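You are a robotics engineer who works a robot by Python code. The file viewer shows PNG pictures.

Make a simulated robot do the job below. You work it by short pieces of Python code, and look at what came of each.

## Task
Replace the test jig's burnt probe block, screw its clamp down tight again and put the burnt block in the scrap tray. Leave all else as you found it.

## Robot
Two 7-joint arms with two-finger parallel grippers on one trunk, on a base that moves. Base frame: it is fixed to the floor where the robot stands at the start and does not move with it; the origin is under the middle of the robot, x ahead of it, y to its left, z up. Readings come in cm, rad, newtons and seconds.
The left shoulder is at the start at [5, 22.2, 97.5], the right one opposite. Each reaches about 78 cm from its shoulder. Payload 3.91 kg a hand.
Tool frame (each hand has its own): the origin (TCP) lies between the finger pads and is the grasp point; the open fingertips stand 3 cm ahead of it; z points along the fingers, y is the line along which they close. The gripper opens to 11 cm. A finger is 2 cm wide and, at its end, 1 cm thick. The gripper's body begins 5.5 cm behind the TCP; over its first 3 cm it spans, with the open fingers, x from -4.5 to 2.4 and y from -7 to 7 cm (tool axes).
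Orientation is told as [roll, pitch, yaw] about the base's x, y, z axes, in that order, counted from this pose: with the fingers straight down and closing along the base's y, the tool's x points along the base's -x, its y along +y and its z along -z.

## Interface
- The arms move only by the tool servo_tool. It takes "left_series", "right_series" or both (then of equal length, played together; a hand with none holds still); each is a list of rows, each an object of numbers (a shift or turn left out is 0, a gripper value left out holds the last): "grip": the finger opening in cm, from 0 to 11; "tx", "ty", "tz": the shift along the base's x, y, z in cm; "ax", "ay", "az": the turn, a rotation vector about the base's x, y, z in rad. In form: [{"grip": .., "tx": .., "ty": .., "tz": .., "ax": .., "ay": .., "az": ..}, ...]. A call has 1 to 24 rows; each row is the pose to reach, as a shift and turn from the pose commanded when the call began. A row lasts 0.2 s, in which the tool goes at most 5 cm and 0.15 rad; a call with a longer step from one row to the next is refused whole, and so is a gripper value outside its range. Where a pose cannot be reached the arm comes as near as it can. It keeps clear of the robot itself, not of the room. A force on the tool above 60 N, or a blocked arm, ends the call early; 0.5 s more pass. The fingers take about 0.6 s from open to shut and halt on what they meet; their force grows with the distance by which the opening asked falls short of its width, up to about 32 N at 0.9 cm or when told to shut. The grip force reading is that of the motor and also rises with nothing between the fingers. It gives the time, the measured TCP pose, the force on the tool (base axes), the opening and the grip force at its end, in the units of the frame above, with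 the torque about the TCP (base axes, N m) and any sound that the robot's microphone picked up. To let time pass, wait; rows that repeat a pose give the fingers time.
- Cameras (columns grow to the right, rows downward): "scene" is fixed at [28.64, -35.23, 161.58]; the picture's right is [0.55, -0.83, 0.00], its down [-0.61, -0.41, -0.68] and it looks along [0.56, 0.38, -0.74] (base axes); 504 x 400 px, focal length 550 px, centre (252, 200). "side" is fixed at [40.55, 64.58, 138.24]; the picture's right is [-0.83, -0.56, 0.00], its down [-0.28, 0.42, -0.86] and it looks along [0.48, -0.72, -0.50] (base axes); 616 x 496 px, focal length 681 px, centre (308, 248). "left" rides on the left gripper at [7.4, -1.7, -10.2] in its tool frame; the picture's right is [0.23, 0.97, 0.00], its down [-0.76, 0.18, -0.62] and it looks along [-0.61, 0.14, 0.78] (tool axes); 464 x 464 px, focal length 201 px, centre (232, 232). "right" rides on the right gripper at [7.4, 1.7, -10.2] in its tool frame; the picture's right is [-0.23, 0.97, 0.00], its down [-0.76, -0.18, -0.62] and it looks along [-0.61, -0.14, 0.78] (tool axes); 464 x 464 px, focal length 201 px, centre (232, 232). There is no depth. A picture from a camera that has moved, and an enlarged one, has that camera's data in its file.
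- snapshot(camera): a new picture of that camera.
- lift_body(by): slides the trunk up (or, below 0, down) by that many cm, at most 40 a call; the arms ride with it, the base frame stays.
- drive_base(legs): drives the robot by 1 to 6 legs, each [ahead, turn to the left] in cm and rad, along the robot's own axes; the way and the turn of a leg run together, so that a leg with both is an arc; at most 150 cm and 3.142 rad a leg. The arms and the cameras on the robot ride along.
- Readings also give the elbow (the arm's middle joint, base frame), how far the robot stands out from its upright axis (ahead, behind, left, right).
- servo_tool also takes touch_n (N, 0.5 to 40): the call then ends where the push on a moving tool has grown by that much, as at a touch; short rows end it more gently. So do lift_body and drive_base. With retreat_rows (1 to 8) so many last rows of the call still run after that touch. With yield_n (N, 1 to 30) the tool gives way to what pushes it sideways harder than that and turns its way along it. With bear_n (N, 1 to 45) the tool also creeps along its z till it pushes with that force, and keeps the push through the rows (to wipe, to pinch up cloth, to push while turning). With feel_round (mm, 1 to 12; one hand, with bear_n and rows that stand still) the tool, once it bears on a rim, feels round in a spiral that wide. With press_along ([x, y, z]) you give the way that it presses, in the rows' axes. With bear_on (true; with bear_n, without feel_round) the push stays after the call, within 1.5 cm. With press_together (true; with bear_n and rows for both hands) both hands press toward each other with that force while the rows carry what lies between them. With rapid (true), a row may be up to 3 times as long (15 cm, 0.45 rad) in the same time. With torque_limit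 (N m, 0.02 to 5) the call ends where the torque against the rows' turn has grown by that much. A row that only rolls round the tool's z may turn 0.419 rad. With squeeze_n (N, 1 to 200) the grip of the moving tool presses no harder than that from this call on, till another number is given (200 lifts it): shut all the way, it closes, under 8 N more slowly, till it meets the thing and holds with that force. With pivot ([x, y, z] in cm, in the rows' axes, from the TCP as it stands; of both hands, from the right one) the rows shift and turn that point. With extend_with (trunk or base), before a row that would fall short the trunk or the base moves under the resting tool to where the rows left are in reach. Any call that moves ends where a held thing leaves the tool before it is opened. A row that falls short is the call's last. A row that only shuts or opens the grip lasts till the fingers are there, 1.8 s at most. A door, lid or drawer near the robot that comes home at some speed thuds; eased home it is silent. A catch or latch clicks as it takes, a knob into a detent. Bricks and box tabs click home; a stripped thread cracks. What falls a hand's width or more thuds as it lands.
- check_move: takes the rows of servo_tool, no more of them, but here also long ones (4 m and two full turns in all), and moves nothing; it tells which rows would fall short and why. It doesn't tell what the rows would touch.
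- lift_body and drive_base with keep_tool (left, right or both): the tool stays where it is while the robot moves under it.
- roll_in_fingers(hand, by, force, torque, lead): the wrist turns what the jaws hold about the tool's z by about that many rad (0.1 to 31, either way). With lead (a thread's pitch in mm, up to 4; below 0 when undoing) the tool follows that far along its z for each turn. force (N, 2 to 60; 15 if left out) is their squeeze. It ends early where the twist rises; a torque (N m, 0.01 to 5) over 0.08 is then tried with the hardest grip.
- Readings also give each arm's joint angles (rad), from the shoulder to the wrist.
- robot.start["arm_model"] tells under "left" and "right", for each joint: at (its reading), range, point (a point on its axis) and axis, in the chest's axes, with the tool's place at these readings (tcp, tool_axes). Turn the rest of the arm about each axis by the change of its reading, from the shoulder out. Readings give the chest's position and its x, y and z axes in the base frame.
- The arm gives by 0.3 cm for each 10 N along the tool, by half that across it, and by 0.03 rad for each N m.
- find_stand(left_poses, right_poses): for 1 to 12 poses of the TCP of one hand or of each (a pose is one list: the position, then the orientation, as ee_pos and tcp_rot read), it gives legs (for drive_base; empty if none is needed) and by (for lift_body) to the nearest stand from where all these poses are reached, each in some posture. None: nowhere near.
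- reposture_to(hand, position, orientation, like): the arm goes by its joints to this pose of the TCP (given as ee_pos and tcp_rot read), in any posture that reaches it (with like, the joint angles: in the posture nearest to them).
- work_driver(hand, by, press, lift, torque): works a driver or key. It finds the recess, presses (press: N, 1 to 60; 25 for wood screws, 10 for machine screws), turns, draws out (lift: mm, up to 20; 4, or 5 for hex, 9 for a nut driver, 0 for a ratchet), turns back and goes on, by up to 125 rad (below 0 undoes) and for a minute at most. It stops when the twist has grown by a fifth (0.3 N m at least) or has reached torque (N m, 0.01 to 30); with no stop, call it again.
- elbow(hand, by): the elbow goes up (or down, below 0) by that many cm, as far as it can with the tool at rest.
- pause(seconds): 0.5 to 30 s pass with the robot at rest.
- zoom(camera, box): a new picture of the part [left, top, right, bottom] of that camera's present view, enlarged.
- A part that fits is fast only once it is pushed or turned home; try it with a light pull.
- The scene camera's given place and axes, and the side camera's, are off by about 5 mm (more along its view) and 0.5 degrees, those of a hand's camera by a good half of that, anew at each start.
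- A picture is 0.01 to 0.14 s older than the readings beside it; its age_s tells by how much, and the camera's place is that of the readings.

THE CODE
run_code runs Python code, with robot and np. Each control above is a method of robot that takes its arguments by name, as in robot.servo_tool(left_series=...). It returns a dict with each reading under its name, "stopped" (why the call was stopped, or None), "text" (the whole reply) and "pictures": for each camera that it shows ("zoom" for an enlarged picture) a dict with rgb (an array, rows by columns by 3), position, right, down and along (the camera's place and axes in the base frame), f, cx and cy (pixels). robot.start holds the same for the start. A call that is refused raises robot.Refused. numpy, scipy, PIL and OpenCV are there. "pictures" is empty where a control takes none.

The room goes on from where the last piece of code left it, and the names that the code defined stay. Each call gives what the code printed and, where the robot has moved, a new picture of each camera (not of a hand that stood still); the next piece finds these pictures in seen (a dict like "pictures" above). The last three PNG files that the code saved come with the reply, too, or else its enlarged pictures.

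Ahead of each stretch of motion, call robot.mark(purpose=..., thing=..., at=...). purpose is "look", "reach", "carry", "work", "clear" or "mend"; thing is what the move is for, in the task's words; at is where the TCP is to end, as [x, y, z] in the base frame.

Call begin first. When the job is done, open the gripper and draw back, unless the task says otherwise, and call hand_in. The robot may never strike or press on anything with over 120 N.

Request:
begin()

```text
The code runs in /workdir/runs/start0.
clock: 0.0
left_ee_pos: [45.47, 19.6, 96.67]
left_tcp_rot: [-0.001, 0.0, 0.001]
left_wrist_force: [0.2, -0.2, -0.8]
left_torque: [0.02, 0.01, 0.02]
left_finger_gap: 10.97
left_finger_force: 0.0
left_joint angles: [1.784, 0.681, -1.264, 1.557, 1.747, -2.011, 0.941]
left_elbow: [28.56, 39.25, 103.03]
right_ee_pos: [32.72, -9.96, 103.98]
right_tcp_rot: [0.0, -0.001, 0.0]
right_wrist_force: [0.3, 0.4, 0.1]
right_torque: [0.02, 0.01, -0.02]
right_finger_gap: 10.99
right_finger_force: 0.1
right_joint angles: [2.018, 0.522, -1.201, 1.805, -1.004, 2.011, -1.653]
right_elbow: [28.88, -35.52, 109.46]
trunk travel left (down, up): [-21.7, 26.6]
robot x, y, heading: [-0.28, -0.05, 0.006]
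stands out: [50.2, 29.3, 46.5, 42.0]
chest position: [-0.09, 0.01, 97.43]
chest axes: [[1.0, 0.0, 0.0], [0.0, 1.0, 0.0], [0.0, 0.0, 1.0]]
at 0 s; pictures: scene, right, left, side
```

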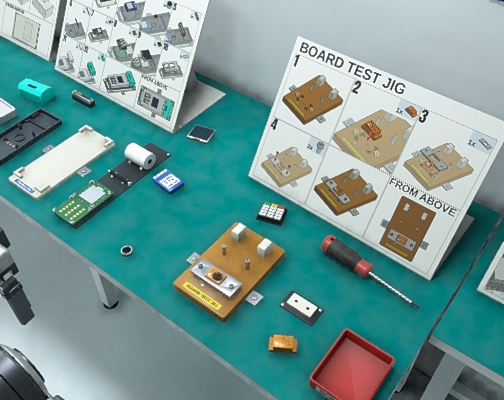

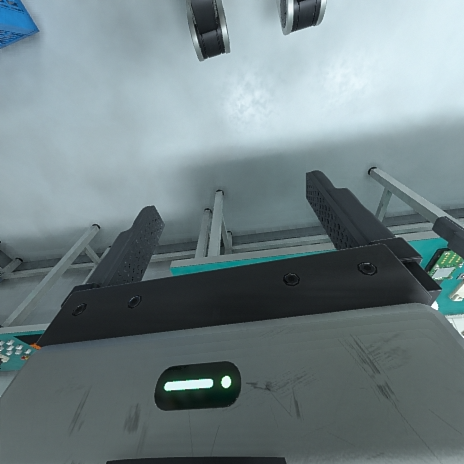

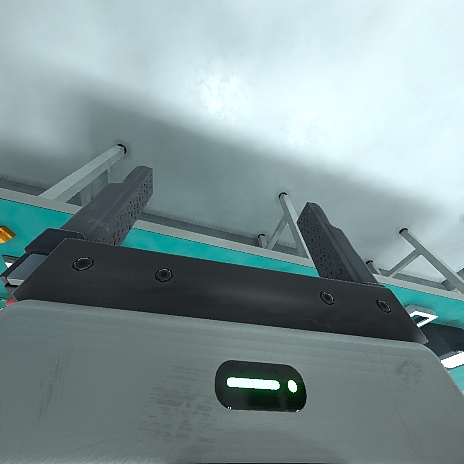

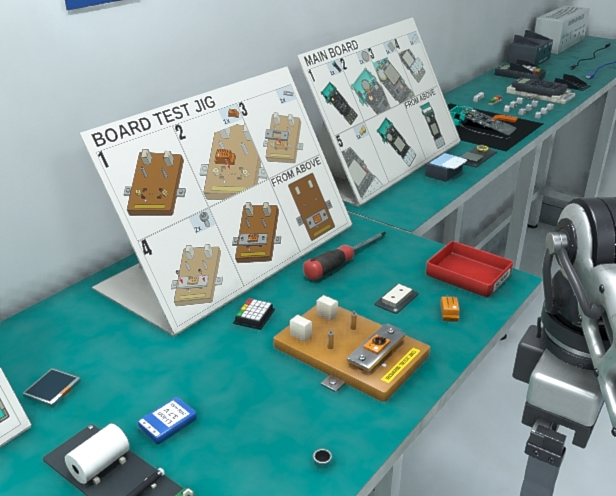

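```python
from PIL import Image
import numpy as np
def z(cam, box, name):
    r = robot.zoom(camera=cam, box=box)
    p = r['pictures']['zoom']
    Image.fromarray(p['rgb']).save(name)
    print(name, p['rgb'].shape, {k:v for k,v in p.items() if k!='rgb'})
    return p
a=z('scene',[245,30,504,290],'a.png')
b=z('scene',[165,210,295,330],'b.png')
c=z('side',[265,280,445,410],'c.png')
print(robot.start.keys())
print(robot.start['arm_model'])
```

```text
a.png (400, 504, 3) {'position': array([ 28.64, -35.23, 161.58]), 'right': array([ 0.5545, -0.8322,  0.    ]), 'down': array([-0.6123, -0.408 , -0.6772]), 'along': array([ 0.5636,  0.3755, -0.7358]), 'f': 845.4, 'cx': 116.3, 'cy': 261.5, 'age_s': 0.101}
b.png (400, 504, 3) {'position': array([ 28.64, -35.23, 161.58]), 'right': array([ 0.5545, -0.8322,  0.    ]), 'down': array([-0.6123, -0.408 , -0.6772]), 'along': array([ 0.5636,  0.3755, -0.7358]), 'f': 1831.7, 'cx': 325.3, 'cy': -33.3, 'age_s': 0.101}
c.png (496, 616, 3) {'position': array([ 40.55,  64.58, 138.24]), 'right': array([-0.8313, -0.5559,  0.    ]), 'down': array([-0.2793,  0.4177, -0.8646]), 'along': array([ 0.4806, -0.7187, -0.5025]), 'f': 2331.8, 'cx': 147.2, 'cy': -84.0, 'age_s': 0.092}
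dict_keys(['stopped', 'text', 'clock', 'left_ee_pos', 'left_tcp_rot', 'left_wrist_force', 'left_torque', 'left_finger_gap', 'left_finger_force', 'left_joint angles', 'left_elbow', 'right_ee_pos', 'right_tcp_rot', 'right_wrist_force', 'right_torque', 'right_finger_gap', 'right_finger_force', 'right_joint angles', 'right_elbow', 'trunk travel left (down, up)', 'robot x, y, heading', 'stands out', 'chest position', 'chest axes', 'pictures', 'arm_model'])
{'left': {'at': [1.78373, 0.68138, -1.26292, 1.55718, 1.74673, -2.0101, 0.94108], 'range': [[-1.15192, 2.96706], [-0.40143, 2.56563], [-2.56563, 2.56563], [0.03491, 2.51327], [-2.86234, 2.86234], [-2.00713, 2.00713], [-3.00197, 3.00197]], 'point': [[5.0, 15.78, 0.0], [5.0, 22.22, 0.0], [11.78, 27.85, 1.47], [28.64, 39.49, 5.73], [35.06, 34.02, 9.97], [45.49, 19.7, 18.29], [45.49, 19.7, 12.79]], 'axis': [[0.0, -1.0, 0.0], [-0.2113, 0.0, 0.9774], [-0.7592, -0.6298, -0.1641], [0.3879, -0.2354, -0.8911], [-0.5329, 0.7316, -0.4252], [-0.8083, -0.5888, 0.0001], [0.0002, 0.0, 1.0]], 'slides': [False, False, False, False, False, False, False], 'tcp': [45.49, 19.7, -0.71], 'tool_axes': [[-1.0, 0.0001, 0.0002], [0.0001, 1.0, 0.0], [-0.0002, 0.0, -1.0]]}, 'right': {'at': [2.0169, 0.52133, -1.20114, 1.8045, -1.00374, 2.00992, -1.65352], 'range': [[-1.15192, 2.96706], [-0.40143, 2.56563], [-2.56563, 2.56563], [0.03491, 2.51327], [-2.86234, 2.86234], [-2.00713, 2.00713], [-3.00197, 3.00197]], 'point': [[5.0, -15.78, 0.0], [5.0, -22.22, 0.0], [11.98, -26.67, 3.34], [28.81, -35.43, 12.19], [31.14, -27.71, 17.08], [32.6, -10.05, 25.41], [32.6, -10.05, 19.91]], 'axis': [[0.0, -1.0, 0.0], [0.4315, 0.0, -0.9021], [0.7823, -0.498, 0.3742], [-0.5647, -0.3133, 0.7635], [0.0747, 0.9019, 0.4254], [-0.9966, 0.0824, 0.0003], [-0.0003, 0.0002, -1.0]],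 'slides': [False, False, False, False, False, False, False], 'tcp': [32.6, -10.04, 6.41], 'tool_axes': [[-1.0, -0.0002, 0.0003], [-0.0002, 1.0, 0.0002], [-0.0003, 0.0002, -1.0]]}}
at 0 s; pictures: a.png, b.png, c.png
```

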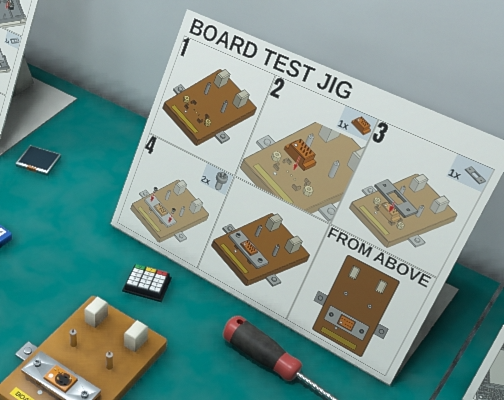

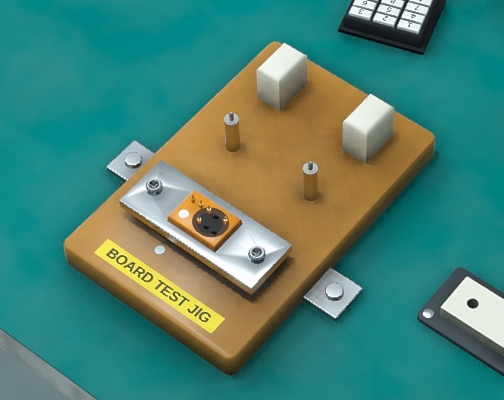

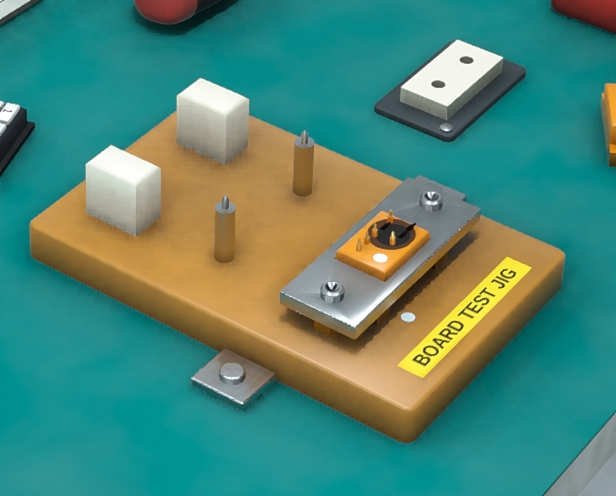

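```python
a=z('scene',[275,50,365,135],'a.png')
b=z('scene',[330,75,425,175],'b.png')
c=z('scene',[395,105,500,200],'c.png')
```

```text
a.png (400, 504, 3) {'position': array([ 28.64, -35.23, 161.58]), 'right': array([ 0.5545, -0.8322,  0.    ]), 'down': array([-0.6123, -0.408 , -0.6772]), 'along': array([ 0.5636,  0.3755, -0.7358]), 'f': 2585.9, 'cx': -68.0, 'cy': 705.9, 'age_s': 0.101}
b.png (400, 504, 3) {'position': array([ 28.64, -35.23, 161.58]), 'right': array([ 0.5545, -0.8322,  0.    ]), 'down': array([-0.6123, -0.408 , -0.6772]), 'along': array([ 0.5636,  0.3755, -0.7358]), 'f': 2198.0, 'cx': -250.0, 'cy': 500.0, 'age_s': 0.101}
c.png (400, 504, 3) {'position': array([ 28.64, -35.23, 161.58]), 'right': array([ 0.5545, -0.8322,  0.    ]), 'down': array([-0.6123, -0.408 , -0.6772]), 'along': array([ 0.5636,  0.3755, -0.7358]), 'f': 2313.7, 'cx': -557.1, 'cy': 400.0, 'age_s': 0.101}
at 0 s; pictures: a.png, b.png, c.png
```

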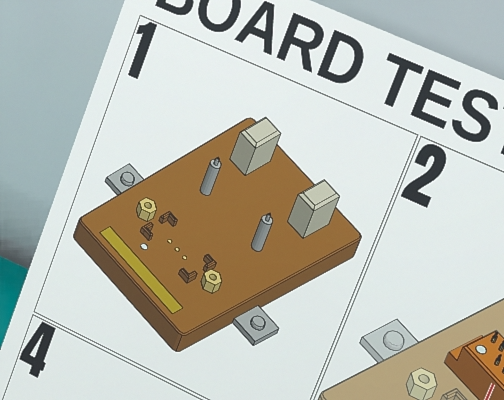

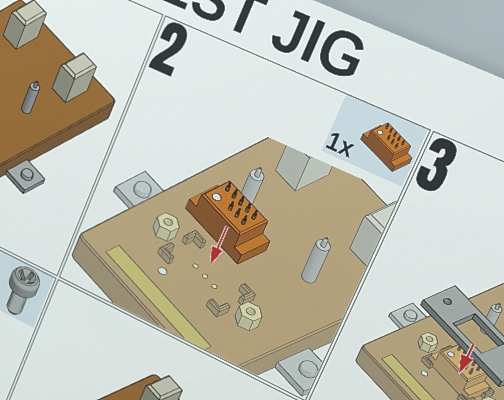

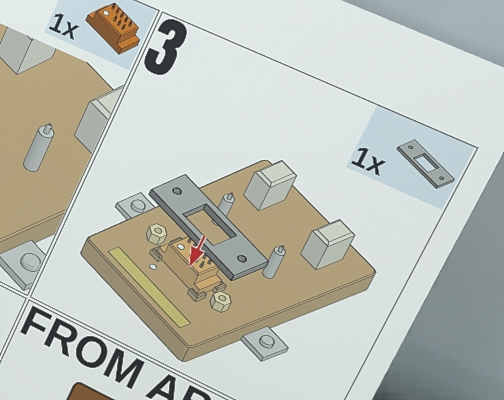

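```python
a=z('scene',[250,115,335,200],'a.png')
b=z('scene',[305,150,390,230],'b.png')
c=z('scene',[365,180,455,270],'c.png')
```

```text
a.png (400, 504, 3) {'position': array([ 28.64, -35.23, 161.58]), 'right': array([ 0.5545, -0.8322,  0.    ]), 'down': array([-0.6123, -0.408 , -0.6772]), 'along': array([ 0.5636,  0.3755, -0.7358]), 'f': 2585.9, 'cx': 61.4, 'cy': 400.0, 'age_s': 0.101}
b.png (400, 504, 3) {'position': array([ 28.64, -35.23, 161.58]), 'right': array([ 0.5545, -0.8322,  0.    ]), 'down': array([-0.6123, -0.408 , -0.6772]), 'along': array([ 0.5636,  0.3755, -0.7358]), 'f': 2747.5, 'cx': -225.5, 'cy': 250.0, 'age_s': 0.101}
c.png (400, 504, 3) {'position': array([ 28.64, -35.23, 161.58]), 'right': array([ 0.5545, -0.8322,  0.    ]), 'down': array([-0.6123, -0.408 , -0.6772]), 'along': array([ 0.5636,  0.3755, -0.7358]), 'f': 2442.2, 'cx': -450.2, 'cy': 88.9, 'age_s': 0.101}
at 0 s; pictures: a.png, b.png, c.png
```

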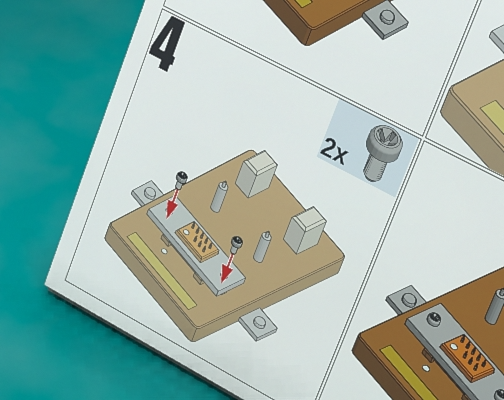

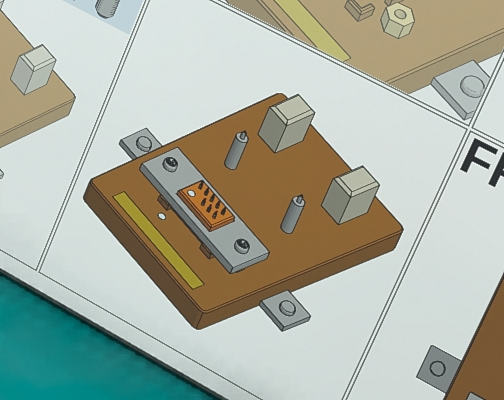

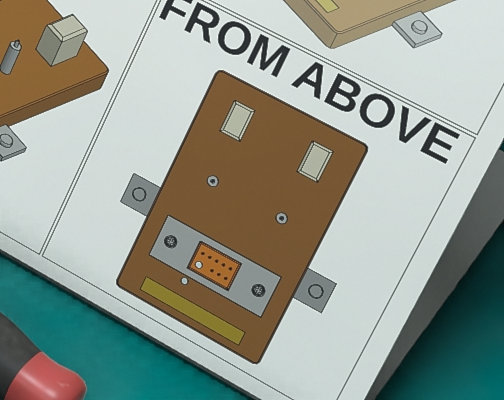

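```python
a=z('scene',[310,225,430,320],'a.png')
b=z('scene',[255,280,339,360],'b.png')
c=z('side',[370,230,520,335],'c.png')
```

```text
a.png (400, 504, 3) {'position': array([ 28.64, -35.23, 161.58]), 'right': array([ 0.5545, -0.8322,  0.    ]), 'down': array([-0.6123, -0.408 , -0.6772]), 'along': array([ 0.5636,  0.3755, -0.7358]), 'f': 2307.9, 'cx': -243.6, 'cy': -104.5, 'age_s': 0.101}
b.png (400, 504, 3) {'position': array([ 28.64, -35.23, 161.58]), 'right': array([ 0.5545, -0.8322,  0.    ]), 'down': array([-0.6123, -0.408 , -0.6772]), 'along': array([ 0.5636,  0.3755, -0.7358]), 'f': 2747.5, 'cx': 27.0, 'cy': -400.0, 'age_s': 0.101}
c.png (496, 616, 3) {'position': array([ 40.55,  64.58, 138.24]), 'right': array([-0.8313, -0.5559,  0.    ]), 'down': array([-0.2793,  0.4177, -0.8646]), 'along': array([ 0.4806, -0.7187, -0.5025]), 'f': 2798.2, 'cx': -254.6, 'cy': 106.3, 'age_s': 0.092}
at 0 s; pictures: a.png, b.png, c.png
```

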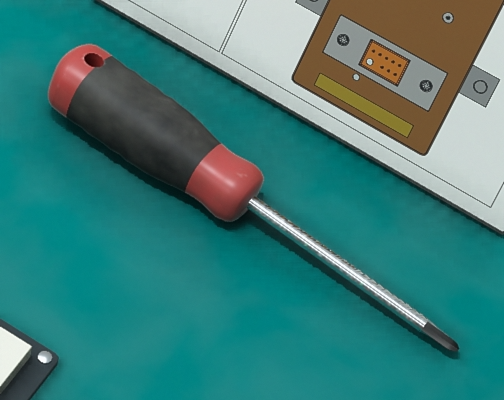

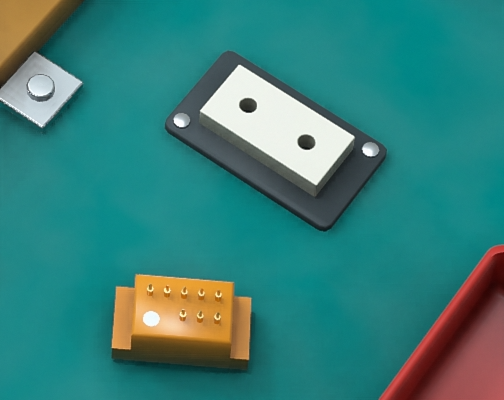

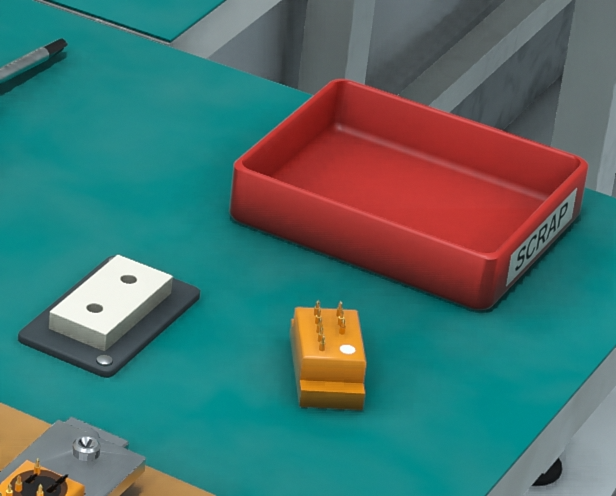

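```python
import cv2
from scipy.spatial.transform import Rotation as Rot
np.set_printoptions(precision=3, suppress=True, linewidth=160)
def ray(p,u,v):
    d = np.array(p['along'])+ (u-p['cx'])/p['f']*np.array(p['right']) + (v-p['cy'])/p['f']*np.array(p['down'])
    return np.array(p['position'],float), d/np.linalg.norm(d)
def tri(*obs):
    A=np.zeros((3,3)); b=np.zeros(3); rs=[]
    for p,u,v in obs:
        o,d=ray(p,u,v); M=np.eye(3)-np.outer(d,d); A+=M; b+=M@o; rs.append((o,M))
    x=np.linalg.solve(A,b)
    return x,[round(float(np.linalg.norm(M@(x-o))),3) for o,M in rs]
def onz(p,u,v,zz):
    o,d=ray(p,u,v); return o+d*(zz-o[2])/d[2]
def proj(p,X):
    d=np.array(X,float)-np.array(p['position']); w=d@np.array(p['along'])
    return np.array([p['cx']+p['f']*(d@np.array(p['right']))/w, p['cy']+p['f']*(d@np.array(p['down']))/w])
def Z(cam,box,name=None,scale=2,grid=True):
    p=robot.zoom(camera=cam, box=box)['pictures']['zoom']
    if name: show(p,name,scale,grid)
    return p
def show(p,name,scale=2,grid=True,pts=None):
    im=cv2.resize(np.ascontiguousarray(p['rgb']),None,fx=scale,fy=scale,interpolation=cv2.INTER_CUBIC)
    if grid:
        H,W=p['rgb'].shape[:2]
        for u in range(0,W,50):
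            cv2.line(im,(int(u*scale),0),(int(u*scale),8),(255,255,0),1); cv2.putText(im,str(u),(int(u*scale)+2,20),0,0.4,(255,255,0),1)
        for v in range(0,H,50):
            cv2.line(im,(0,int(v*scale)),(8,int(v*scale)),(255,255,0),1); cv2.putText(im,str(v),(10,int(v*scale)+4),0,0.4,(255,255,0),1)
    if pts is not None:
        for X in pts:
            q=proj(p,X)*scale
            cv2.drawMarker(im,(int(round(q[0])),int(round(q[1]))),(255,0,255),cv2.MARKER_CROSS,9,1)
    Image.fromarray(im).save(name)
S1=Z('scene',[175,245,259,312],'a.png')
D1=Z('side',[325,305,428,388],'b.png')
```

```text
at 0 s; pictures: a.png, b.png
```

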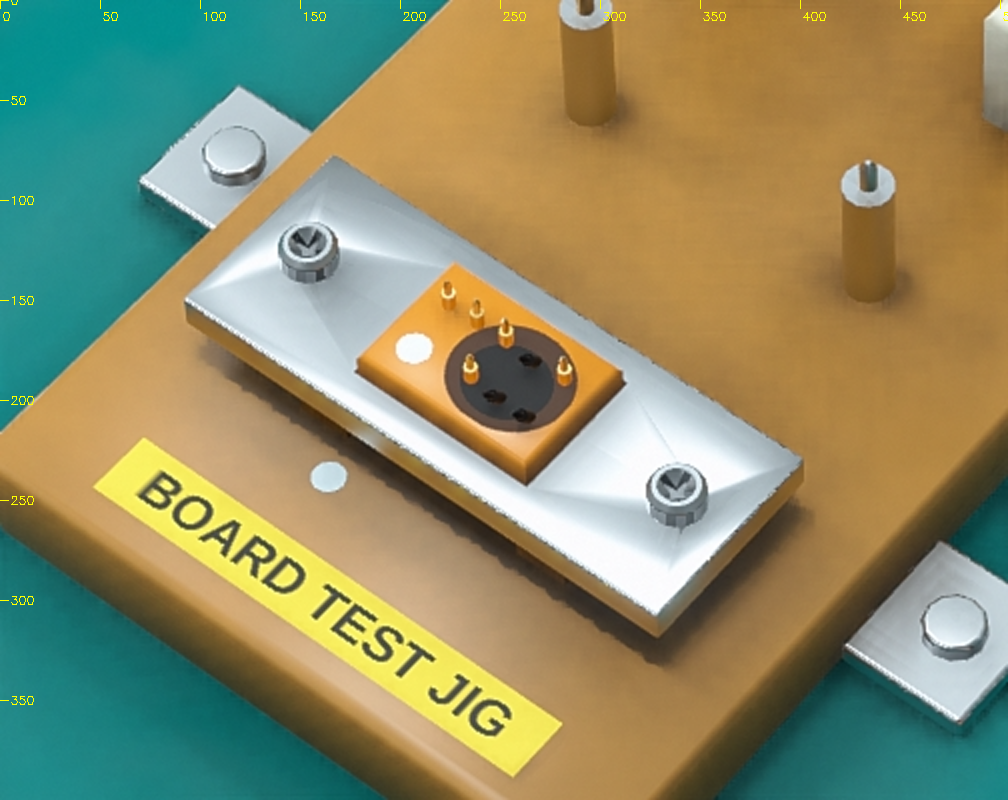

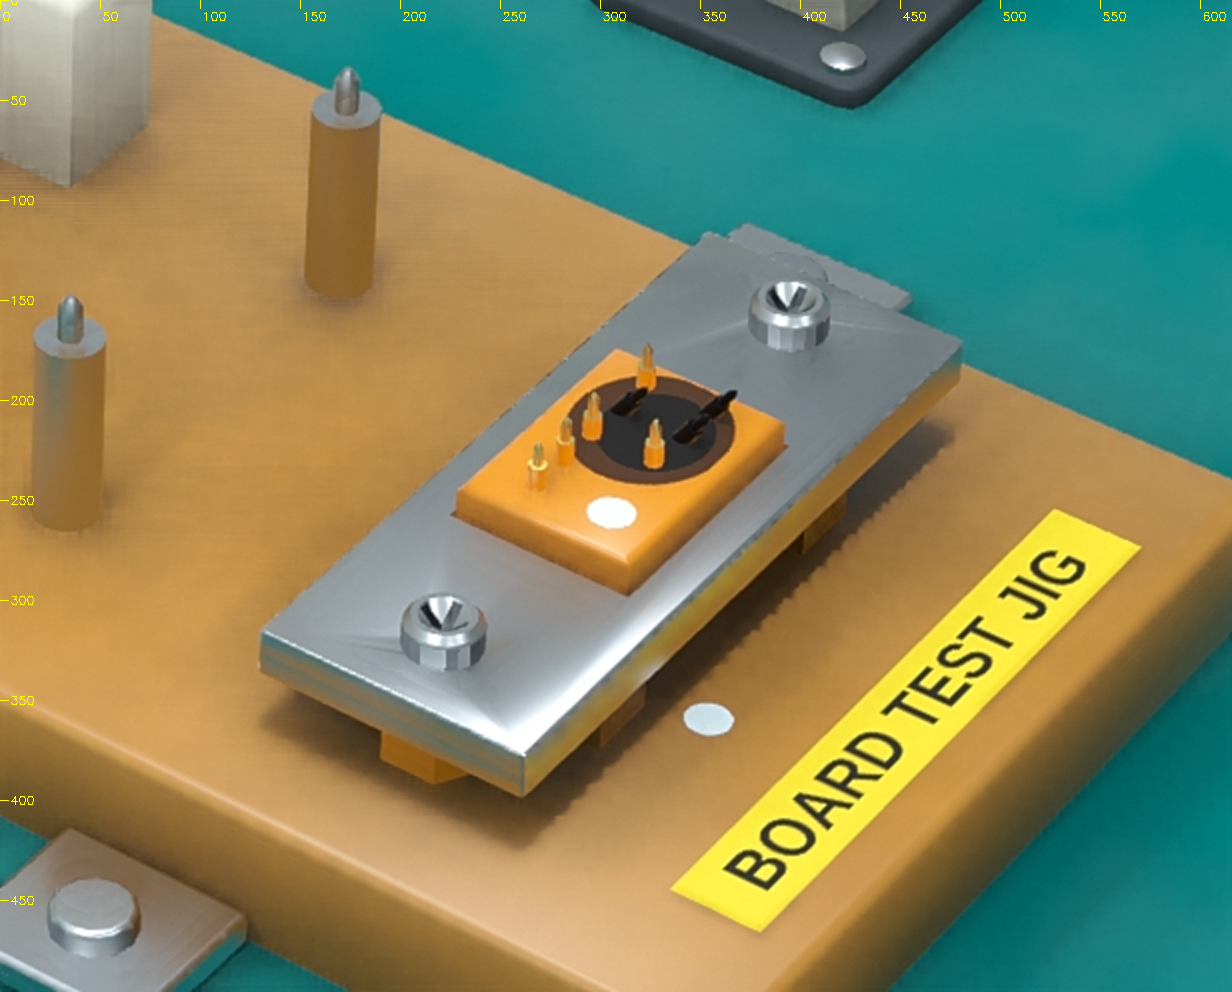

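```python
M={}
def T(name,pa,ua,pb,ub,s=2):
    x,e=tri((pa,ua[0]/s,ua[1]/s),(pb,ub[0]/s,ub[1]/s)); M[name]=(x,(pa,ua[0]/s,ua[1]/s),(pb,ub[0]/s,ub[1]/s)); print(name,x,e); return x
T('screwL',S1,(308,242),D1,(444,612))
T('screwR',S1,(678,484),D1,(791,296))
T('dotblock',S1,(414,348),D1,(611,513))
T('dotjig',S1,(328.5,477),D1,(709,719))
T('cl_NL',S1,(185,301),D1,(524,757))
T('cl_FL',S1,(333,155),D1,(260,632))
T('cl_NR',S1,(659,617),D1,(963,341))
T('cl_FR',S1,(804,461),D1,(707,231))
T('lab1',S1,(93,487),D1,(760,932))
T('lab2',S1,(143,437),D1,(670,889))
T('lab3',S1,(563,724),D1,(1056,509))
T('lab4',S1,(514,777),D1,(1142,547))
T('boltL',S1,(234,151),D1,(94,905))
T('pinR',S1,(868,185),D1,(346,108))
T('bl_NL',S1,(358,359),D1,(628,566))
T('bl_FL',S1,(455,262),D1,(457,490))
T('bl_FR',S1,(622,372),D1,(617,348))
T('bl_NR',S1,(526,468),D1,(784,422))
S2=Z('scene',[258,287,342,354],'a.png')
D2=Z('side',[368,262,471,345],'b.png')
```

```text
screwL [72.006  4.209 82.454] [0.716, 0.716]
screwR [71.557 -2.814 82.434] [0.705, 0.705]
dotblock [71.34   1.753 82.464] [0.71, 0.71]
dotjig [69.75   2.244 80.683] [0.719, 0.719]
cl_NL [70.392  5.295 81.992] [0.716, 0.716]
cl_FL [73.74   5.105 81.999] [0.714, 0.714]
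cl_NR [69.812 -3.708 81.979] [0.711, 0.711]
cl_FR [73.167 -3.91  81.974] [0.728, 0.728]
lab1 [67.671  4.992 80.718] [0.717, 0.717]
lab2 [68.77   4.932 80.72 ] [0.717, 0.717]
lab3 [68.242 -3.102 80.694] [0.712, 0.712]
lab4 [67.152 -3.036 80.691] [0.711, 0.711]
boltL [74.226  7.572 79.738] [0.73, 0.73]
pinR [77.11  -2.35  83.055] [0.711, 0.711]
bl_NL [70.785  2.356 82.382] [0.721, 0.721]
bl_FL [72.977  2.228 82.359] [0.717, 0.717]
bl_FR [72.754 -0.97  82.351] [0.718, 0.718]
bl_NR [70.588 -0.812 82.378] [0.7, 0.7]
at 0 s; pictures: a.png, b.png
```

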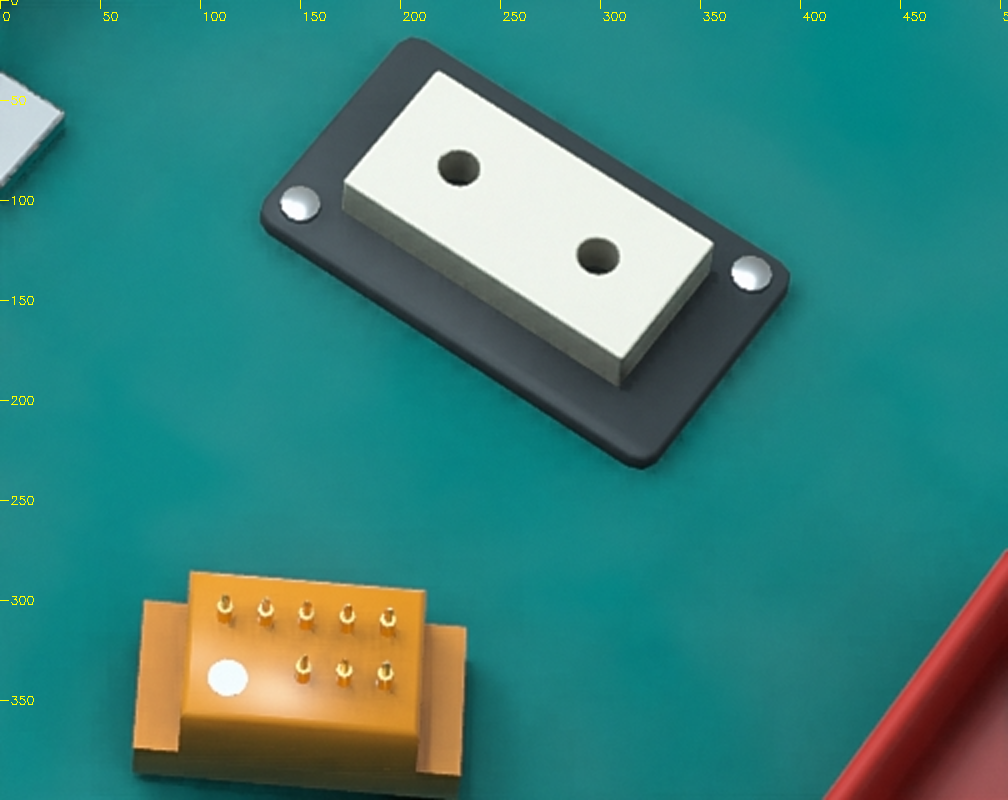

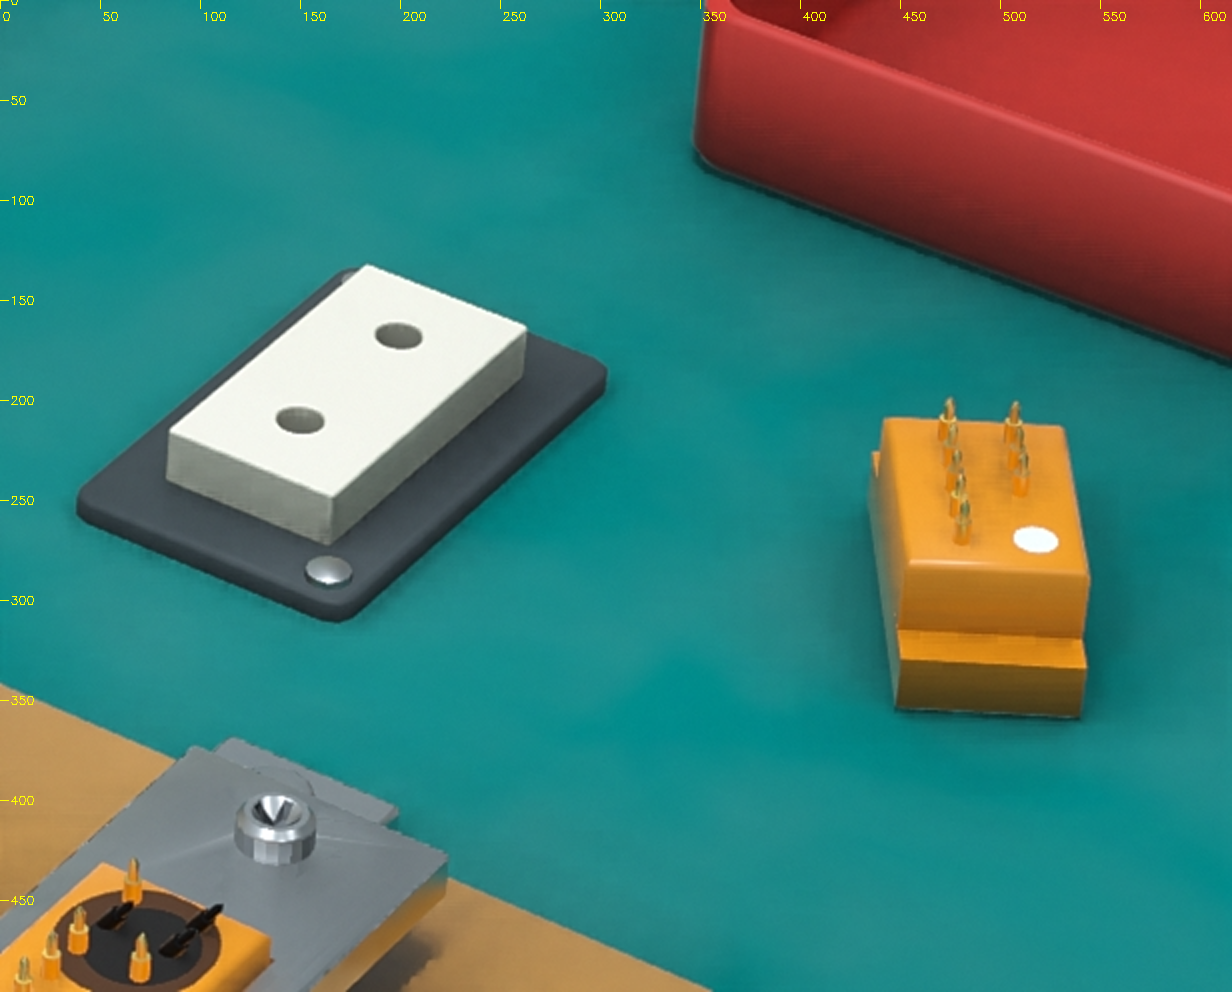

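```python
T('holeL',S2,(459,167),D2,(300,419.5))
T('holeR',S2,(598,255.5),D2,(398.5,335.5))
T('h_FL',S2,(438,70),D2,(169,430))
T('h_NL',S2,(344,181),D2,(332,497))
T('h_NR',S2,(621,358),D2,(527,325))
T('h_FR',S2,(714,243),D2,(367,264))
T('rivet',S2,(299,202),D2,(329,570))
T('nb_dot',S2,(227.5,677.5),D2,(1035.5,539.5))
T('nb_FL',S2,(190,571),D2,(901,561))
T('nb_NL',S2,(182,715),D2,(1089,572))
T('nb_NR',S2,(420,736),D2,(1064,426))
T('nb_FR',S2,(426,590),D2,(883,417))
T('nb_sFL',S2,(144,600),D2,(899,659))
T('nb_sNL',S2,(135,747),D2,(1087,668))
T('nb_bNL',S2,(133,773),D2,(1082,717))
S3=Z('scene',[315,228,425,315],'a.png')
D3=Z('side',[293,215,396,298],'b.png')
```

```text
holeL [ 76.424 -12.99   80.093] [0.718, 0.718]
holeR [ 76.268 -15.398  80.08 ] [0.721, 0.721]
h_FL [ 77.69  -11.882  80.077] [0.718, 0.718]
h_NL [ 75.31  -11.723  80.076] [0.72, 0.72]
h_NR [ 74.993 -16.508  80.097] [0.728, 0.728]
h_FR [ 77.378 -16.677  80.067] [0.719, 0.719]
rivet [ 75.016 -11.174  79.413] [0.721, 0.721]
nb_dot [ 67.33  -14.707  80.842] [0.719, 0.719]
nb_FL [ 68.474 -13.411  80.796] [0.764, 0.764]
nb_NL [ 66.537 -14.484  80.809] [0.72, 0.72]
nb_NR [ 68.063 -17.296  80.761] [0.711, 0.711]
nb_FR [ 70.007 -16.237  80.74 ] [0.727, 0.727]
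nb_sFL [ 68.179 -12.864  79.819] [0.73, 0.73]
nb_sNL [ 66.225 -13.958  79.832] [0.716, 0.716]
nb_bNL [ 66.205 -13.958  79.114] [0.714, 0.714]
at 0 s; pictures: a.png, b.png
```

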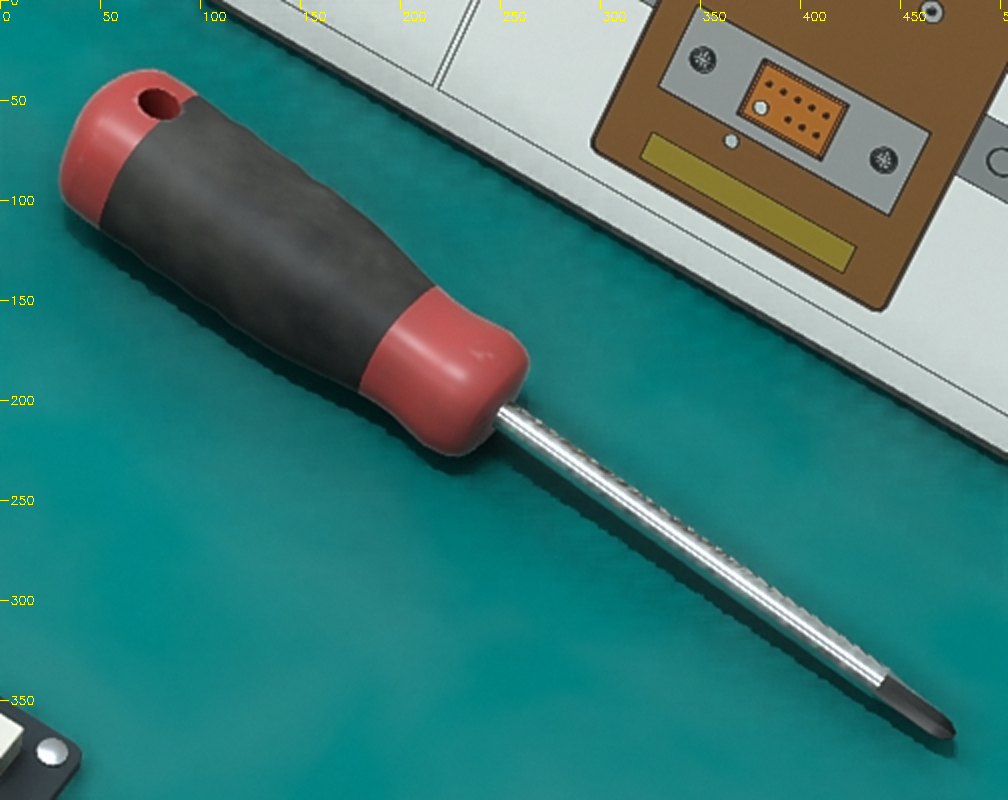

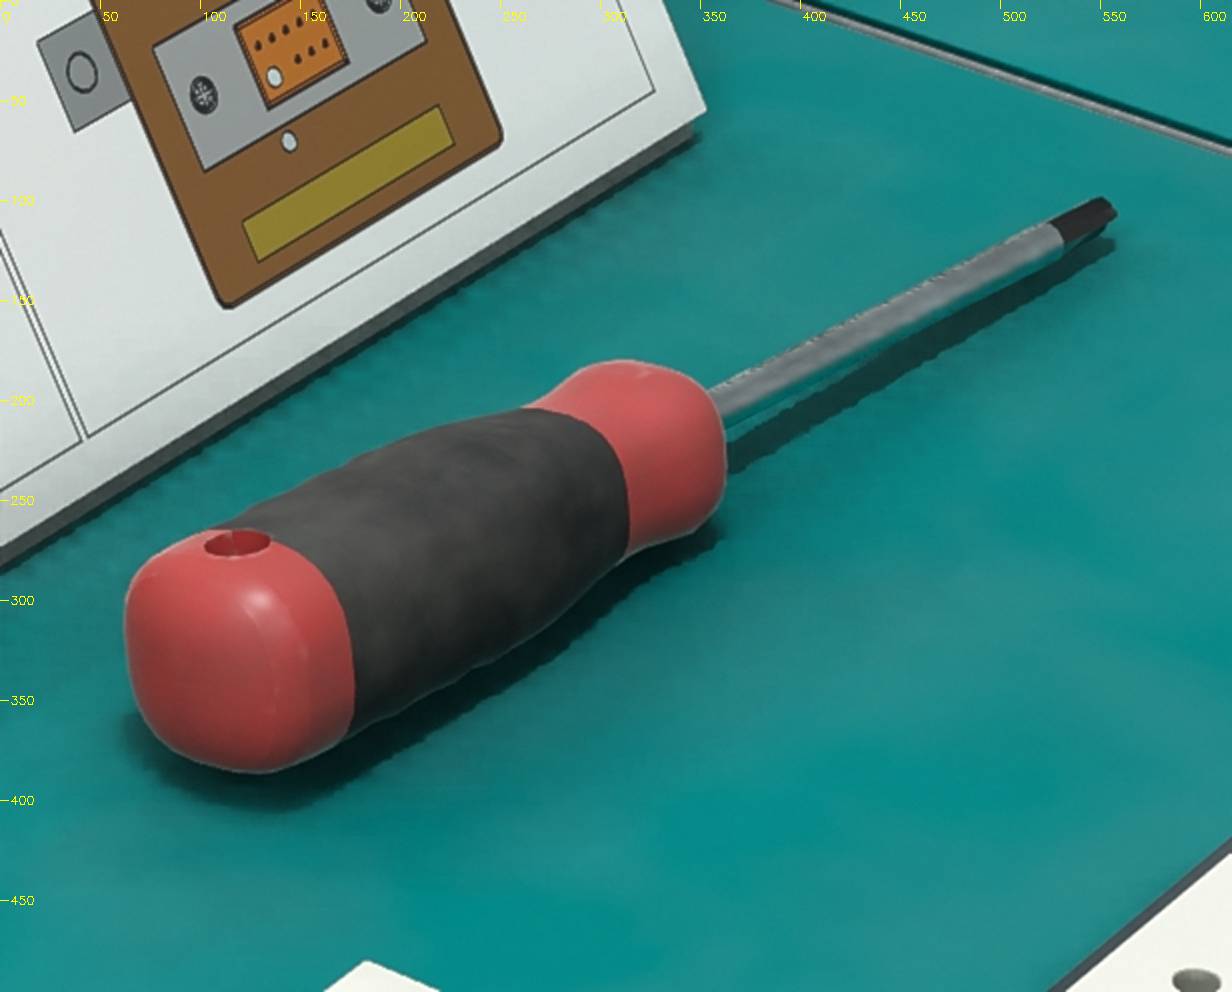

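```python
T('d_hole',S3,(159,104),D3,(237,543))
T('d_tip',S3,(955,735),D3,(1114,204))
T('d_black',S3,(883,688),D3,(1050,240))
T('d_neck',S3,(398,339),D3,(575,484))
T('d_ring',S3,(149,163),D3,(285,632))
T('g_dot',S3,(731,141),D3,(289.5,141.5))
T('g_scr',S3,(703,60),D3,(203.5,94))
S0=robot.snapshot(camera='scene')['pictures']['scene']; D0=robot.snapshot(camera='side')['pictures']['side']
show(S0,'a.png',2.5); show(D0,'b.png',2)
```

```text
d_hole [ 90.45  -12.285  82.114] [0.716, 0.716]
d_tip [ 87.306 -31.206  79.533] [0.726, 0.726]
d_black [ 87.536 -29.673  79.543] [0.746, 0.746]
d_neck [ 89.048 -18.577  80.413] [0.67, 0.67]
d_ring [ 89.865 -12.5    80.872] [0.662, 0.662]
g_dot [ 96.143 -22.266  81.927] [0.715, 0.715]
g_scr [ 96.872 -21.118  82.988] [0.719, 0.719]
at 0 s; pictures: a.png, b.png
```

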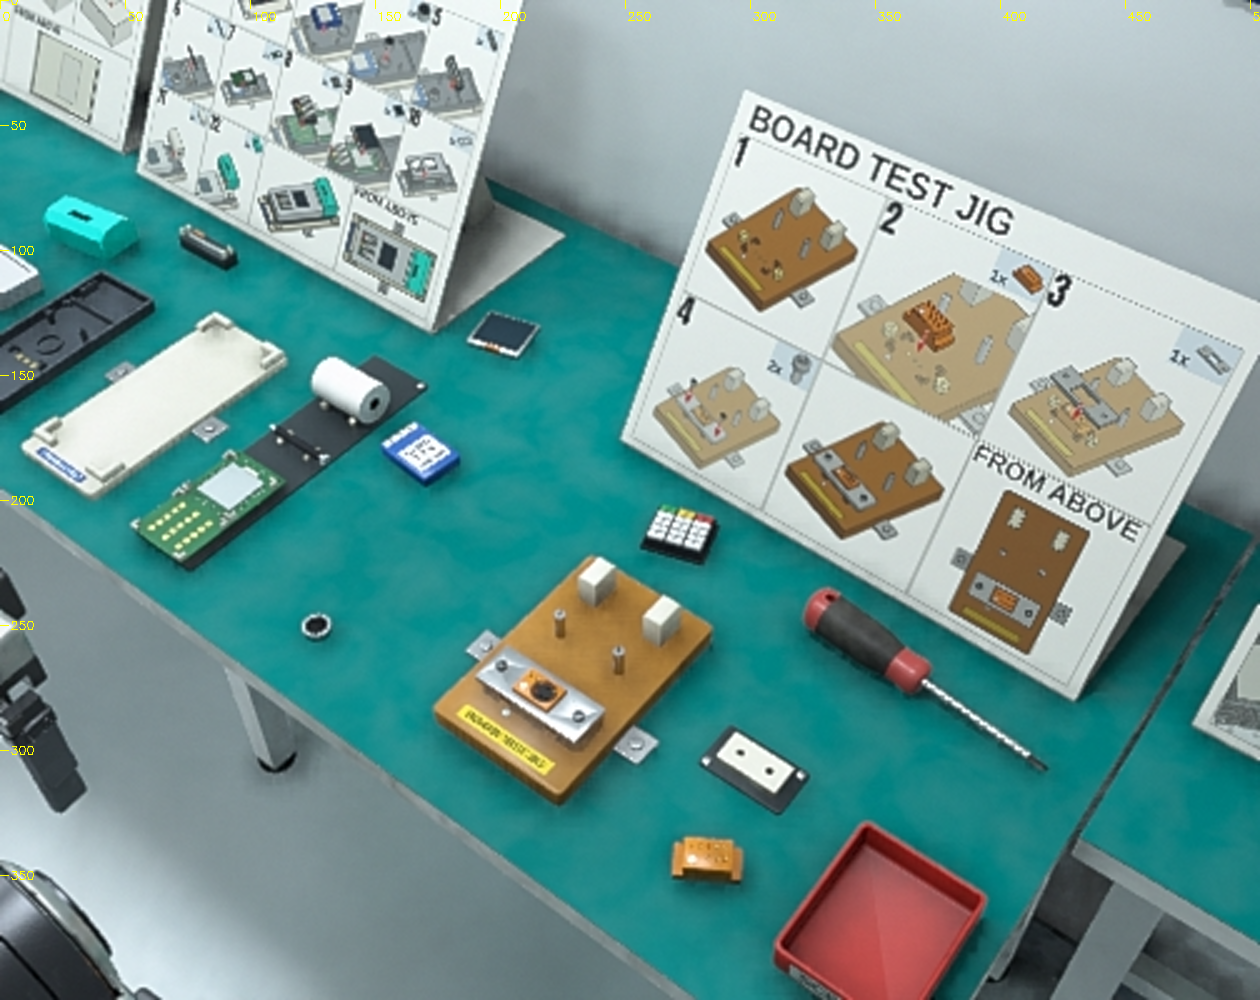

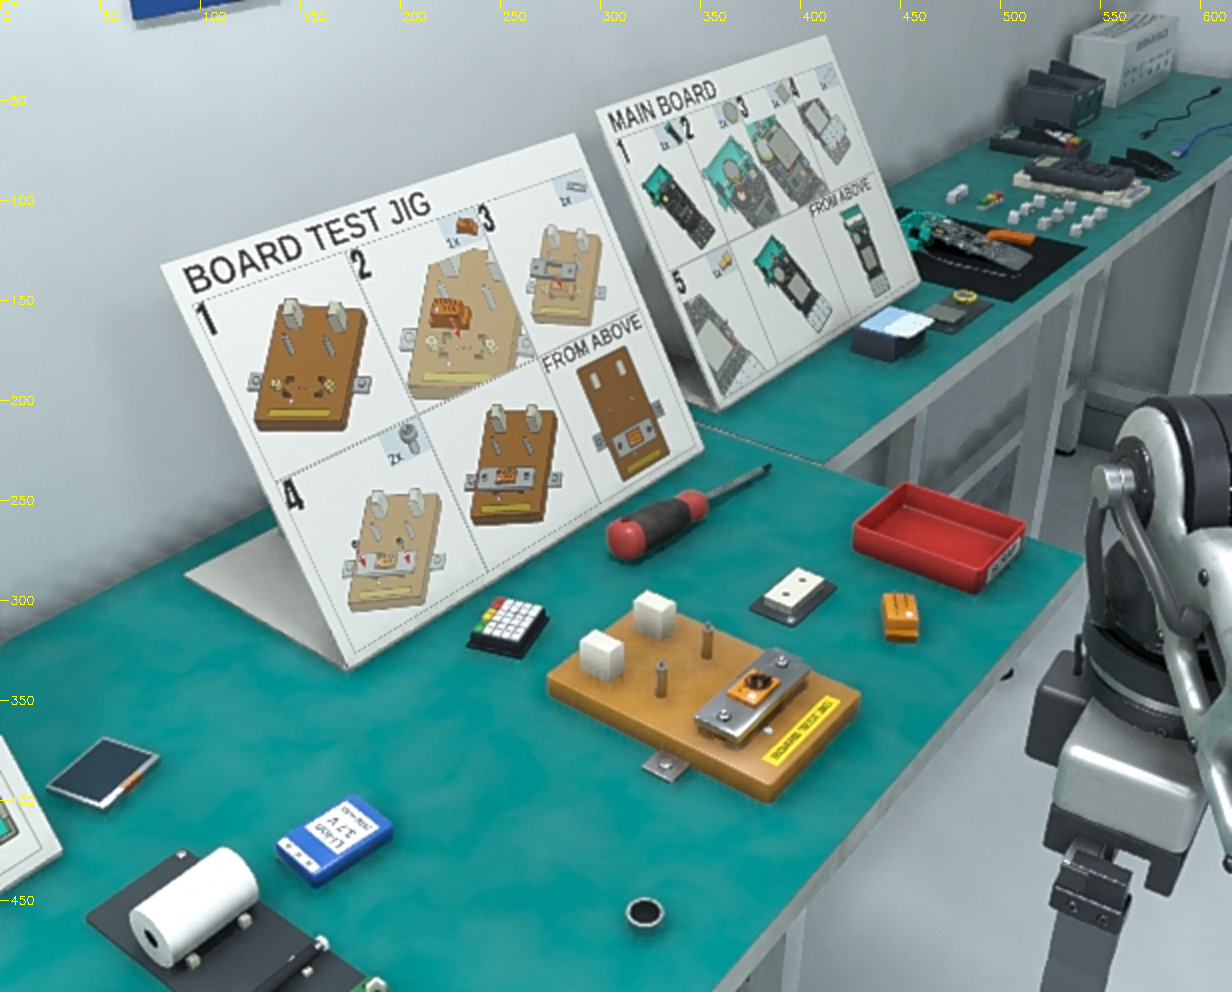

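```python
def T2(name,ua,ub): return T(name,S0,(ua[0]/2.5*2,ua[1]/2.5*2),D0,ub)
T2('g_TL',(744,90),(160,265))
T2('g_BL',(621,439),(349,667))
T2('g_BR',(1075,699),(704,450))
T2('t_FL',(867,822),(853,521))
T2('t_FR',(988,900),(904,482))
T2('t_NL',(774,938),(980,569))
for uv in [(0,492),(330,742),(695,998)]: print('edge',onz(S0,uv[0]/2.5,uv[1]/2.5,79.1))
for uv in [(718,990),(1082,555)]: print('edge',onz(D0,uv[0]/2,uv[1]/2,79.1))
print('leg',onz(S0,277/2.5,765/2.5,0))
L0=robot.snapshot(camera='left')['pictures']['left']; R0=robot.snapshot(camera='right')['pictures']['right']
print({k:v for k,v in L0.items() if k!='rgb'}); print({k:v for k,v in R0.items() if k!='rgb'})
show(L0,'a.png',2); show(R0,'b.png',2)
print('legs', onz(L0,122,149,0), onz(L0,283,196,0), onz(L0,404,232,0), onz(R0,219,192,0), onz(R0,373,171,0), onz(R0,96,228,0))
print('wheels', onz(R0,212,55,8), onz(R0,303,30,8))
```

```text
g_TL [112.781  10.171 105.662] [0.636, 0.636]
g_BL [97.858 11.487 79.594] [0.777, 0.777]
g_BR [ 94.028 -30.547  79.298] [0.635, 0.635]
t_FL [ 75.683 -22.962  81.656] [0.835, 0.835]
t_FR [ 75.142 -31.764  81.281] [0.785, 0.785]
t_NL [ 64.993 -21.935  81.81 ] [0.552, 0.552]
edge [63.901 50.368 79.1  ]
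edge [60.919 11.587 79.1  ]
edge [ 59.56 -19.41  79.1 ]
edge [63.537 20.445 79.1  ]
edge [ 60.731 -32.981  79.1  ]
leg [85.146 59.998  0.   ]
{'position': array([ 38.2 ,  17.98, 107.03]), 'right': array([-0.227,  0.974,  0.   ]), 'down': array([0.762, 0.177, 0.623]), 'along': array([ 0.607,  0.141, -0.782]), 'f': 201.0, 'cx': 232.0, 'cy': 232.0, 'age_s': 0.11}
{'position': array([ 25.4 ,  -8.22, 113.99]), 'right': array([0.228, 0.974, 0.001]), 'down': array([ 0.761, -0.178,  0.624]), 'along': array([ 0.608, -0.142, -0.781]), 'f': 201.0, 'cx': 232.0, 'cy': 232.0, 'age_s': 0.112}
legs [ 81.089 -29.891   0.   ] [87.678 60.703  0.   ] [ 94.745 151.409   0.   ] [ 80.981 -29.507   0.   ] [88.421 61.746  0.   ] [  88.344 -122.6      0.   ]
wheels [ 18.639 -14.716   8.   ] [19.643 20.49   8.   ]
at 0 s; pictures: a.png, b.png
```

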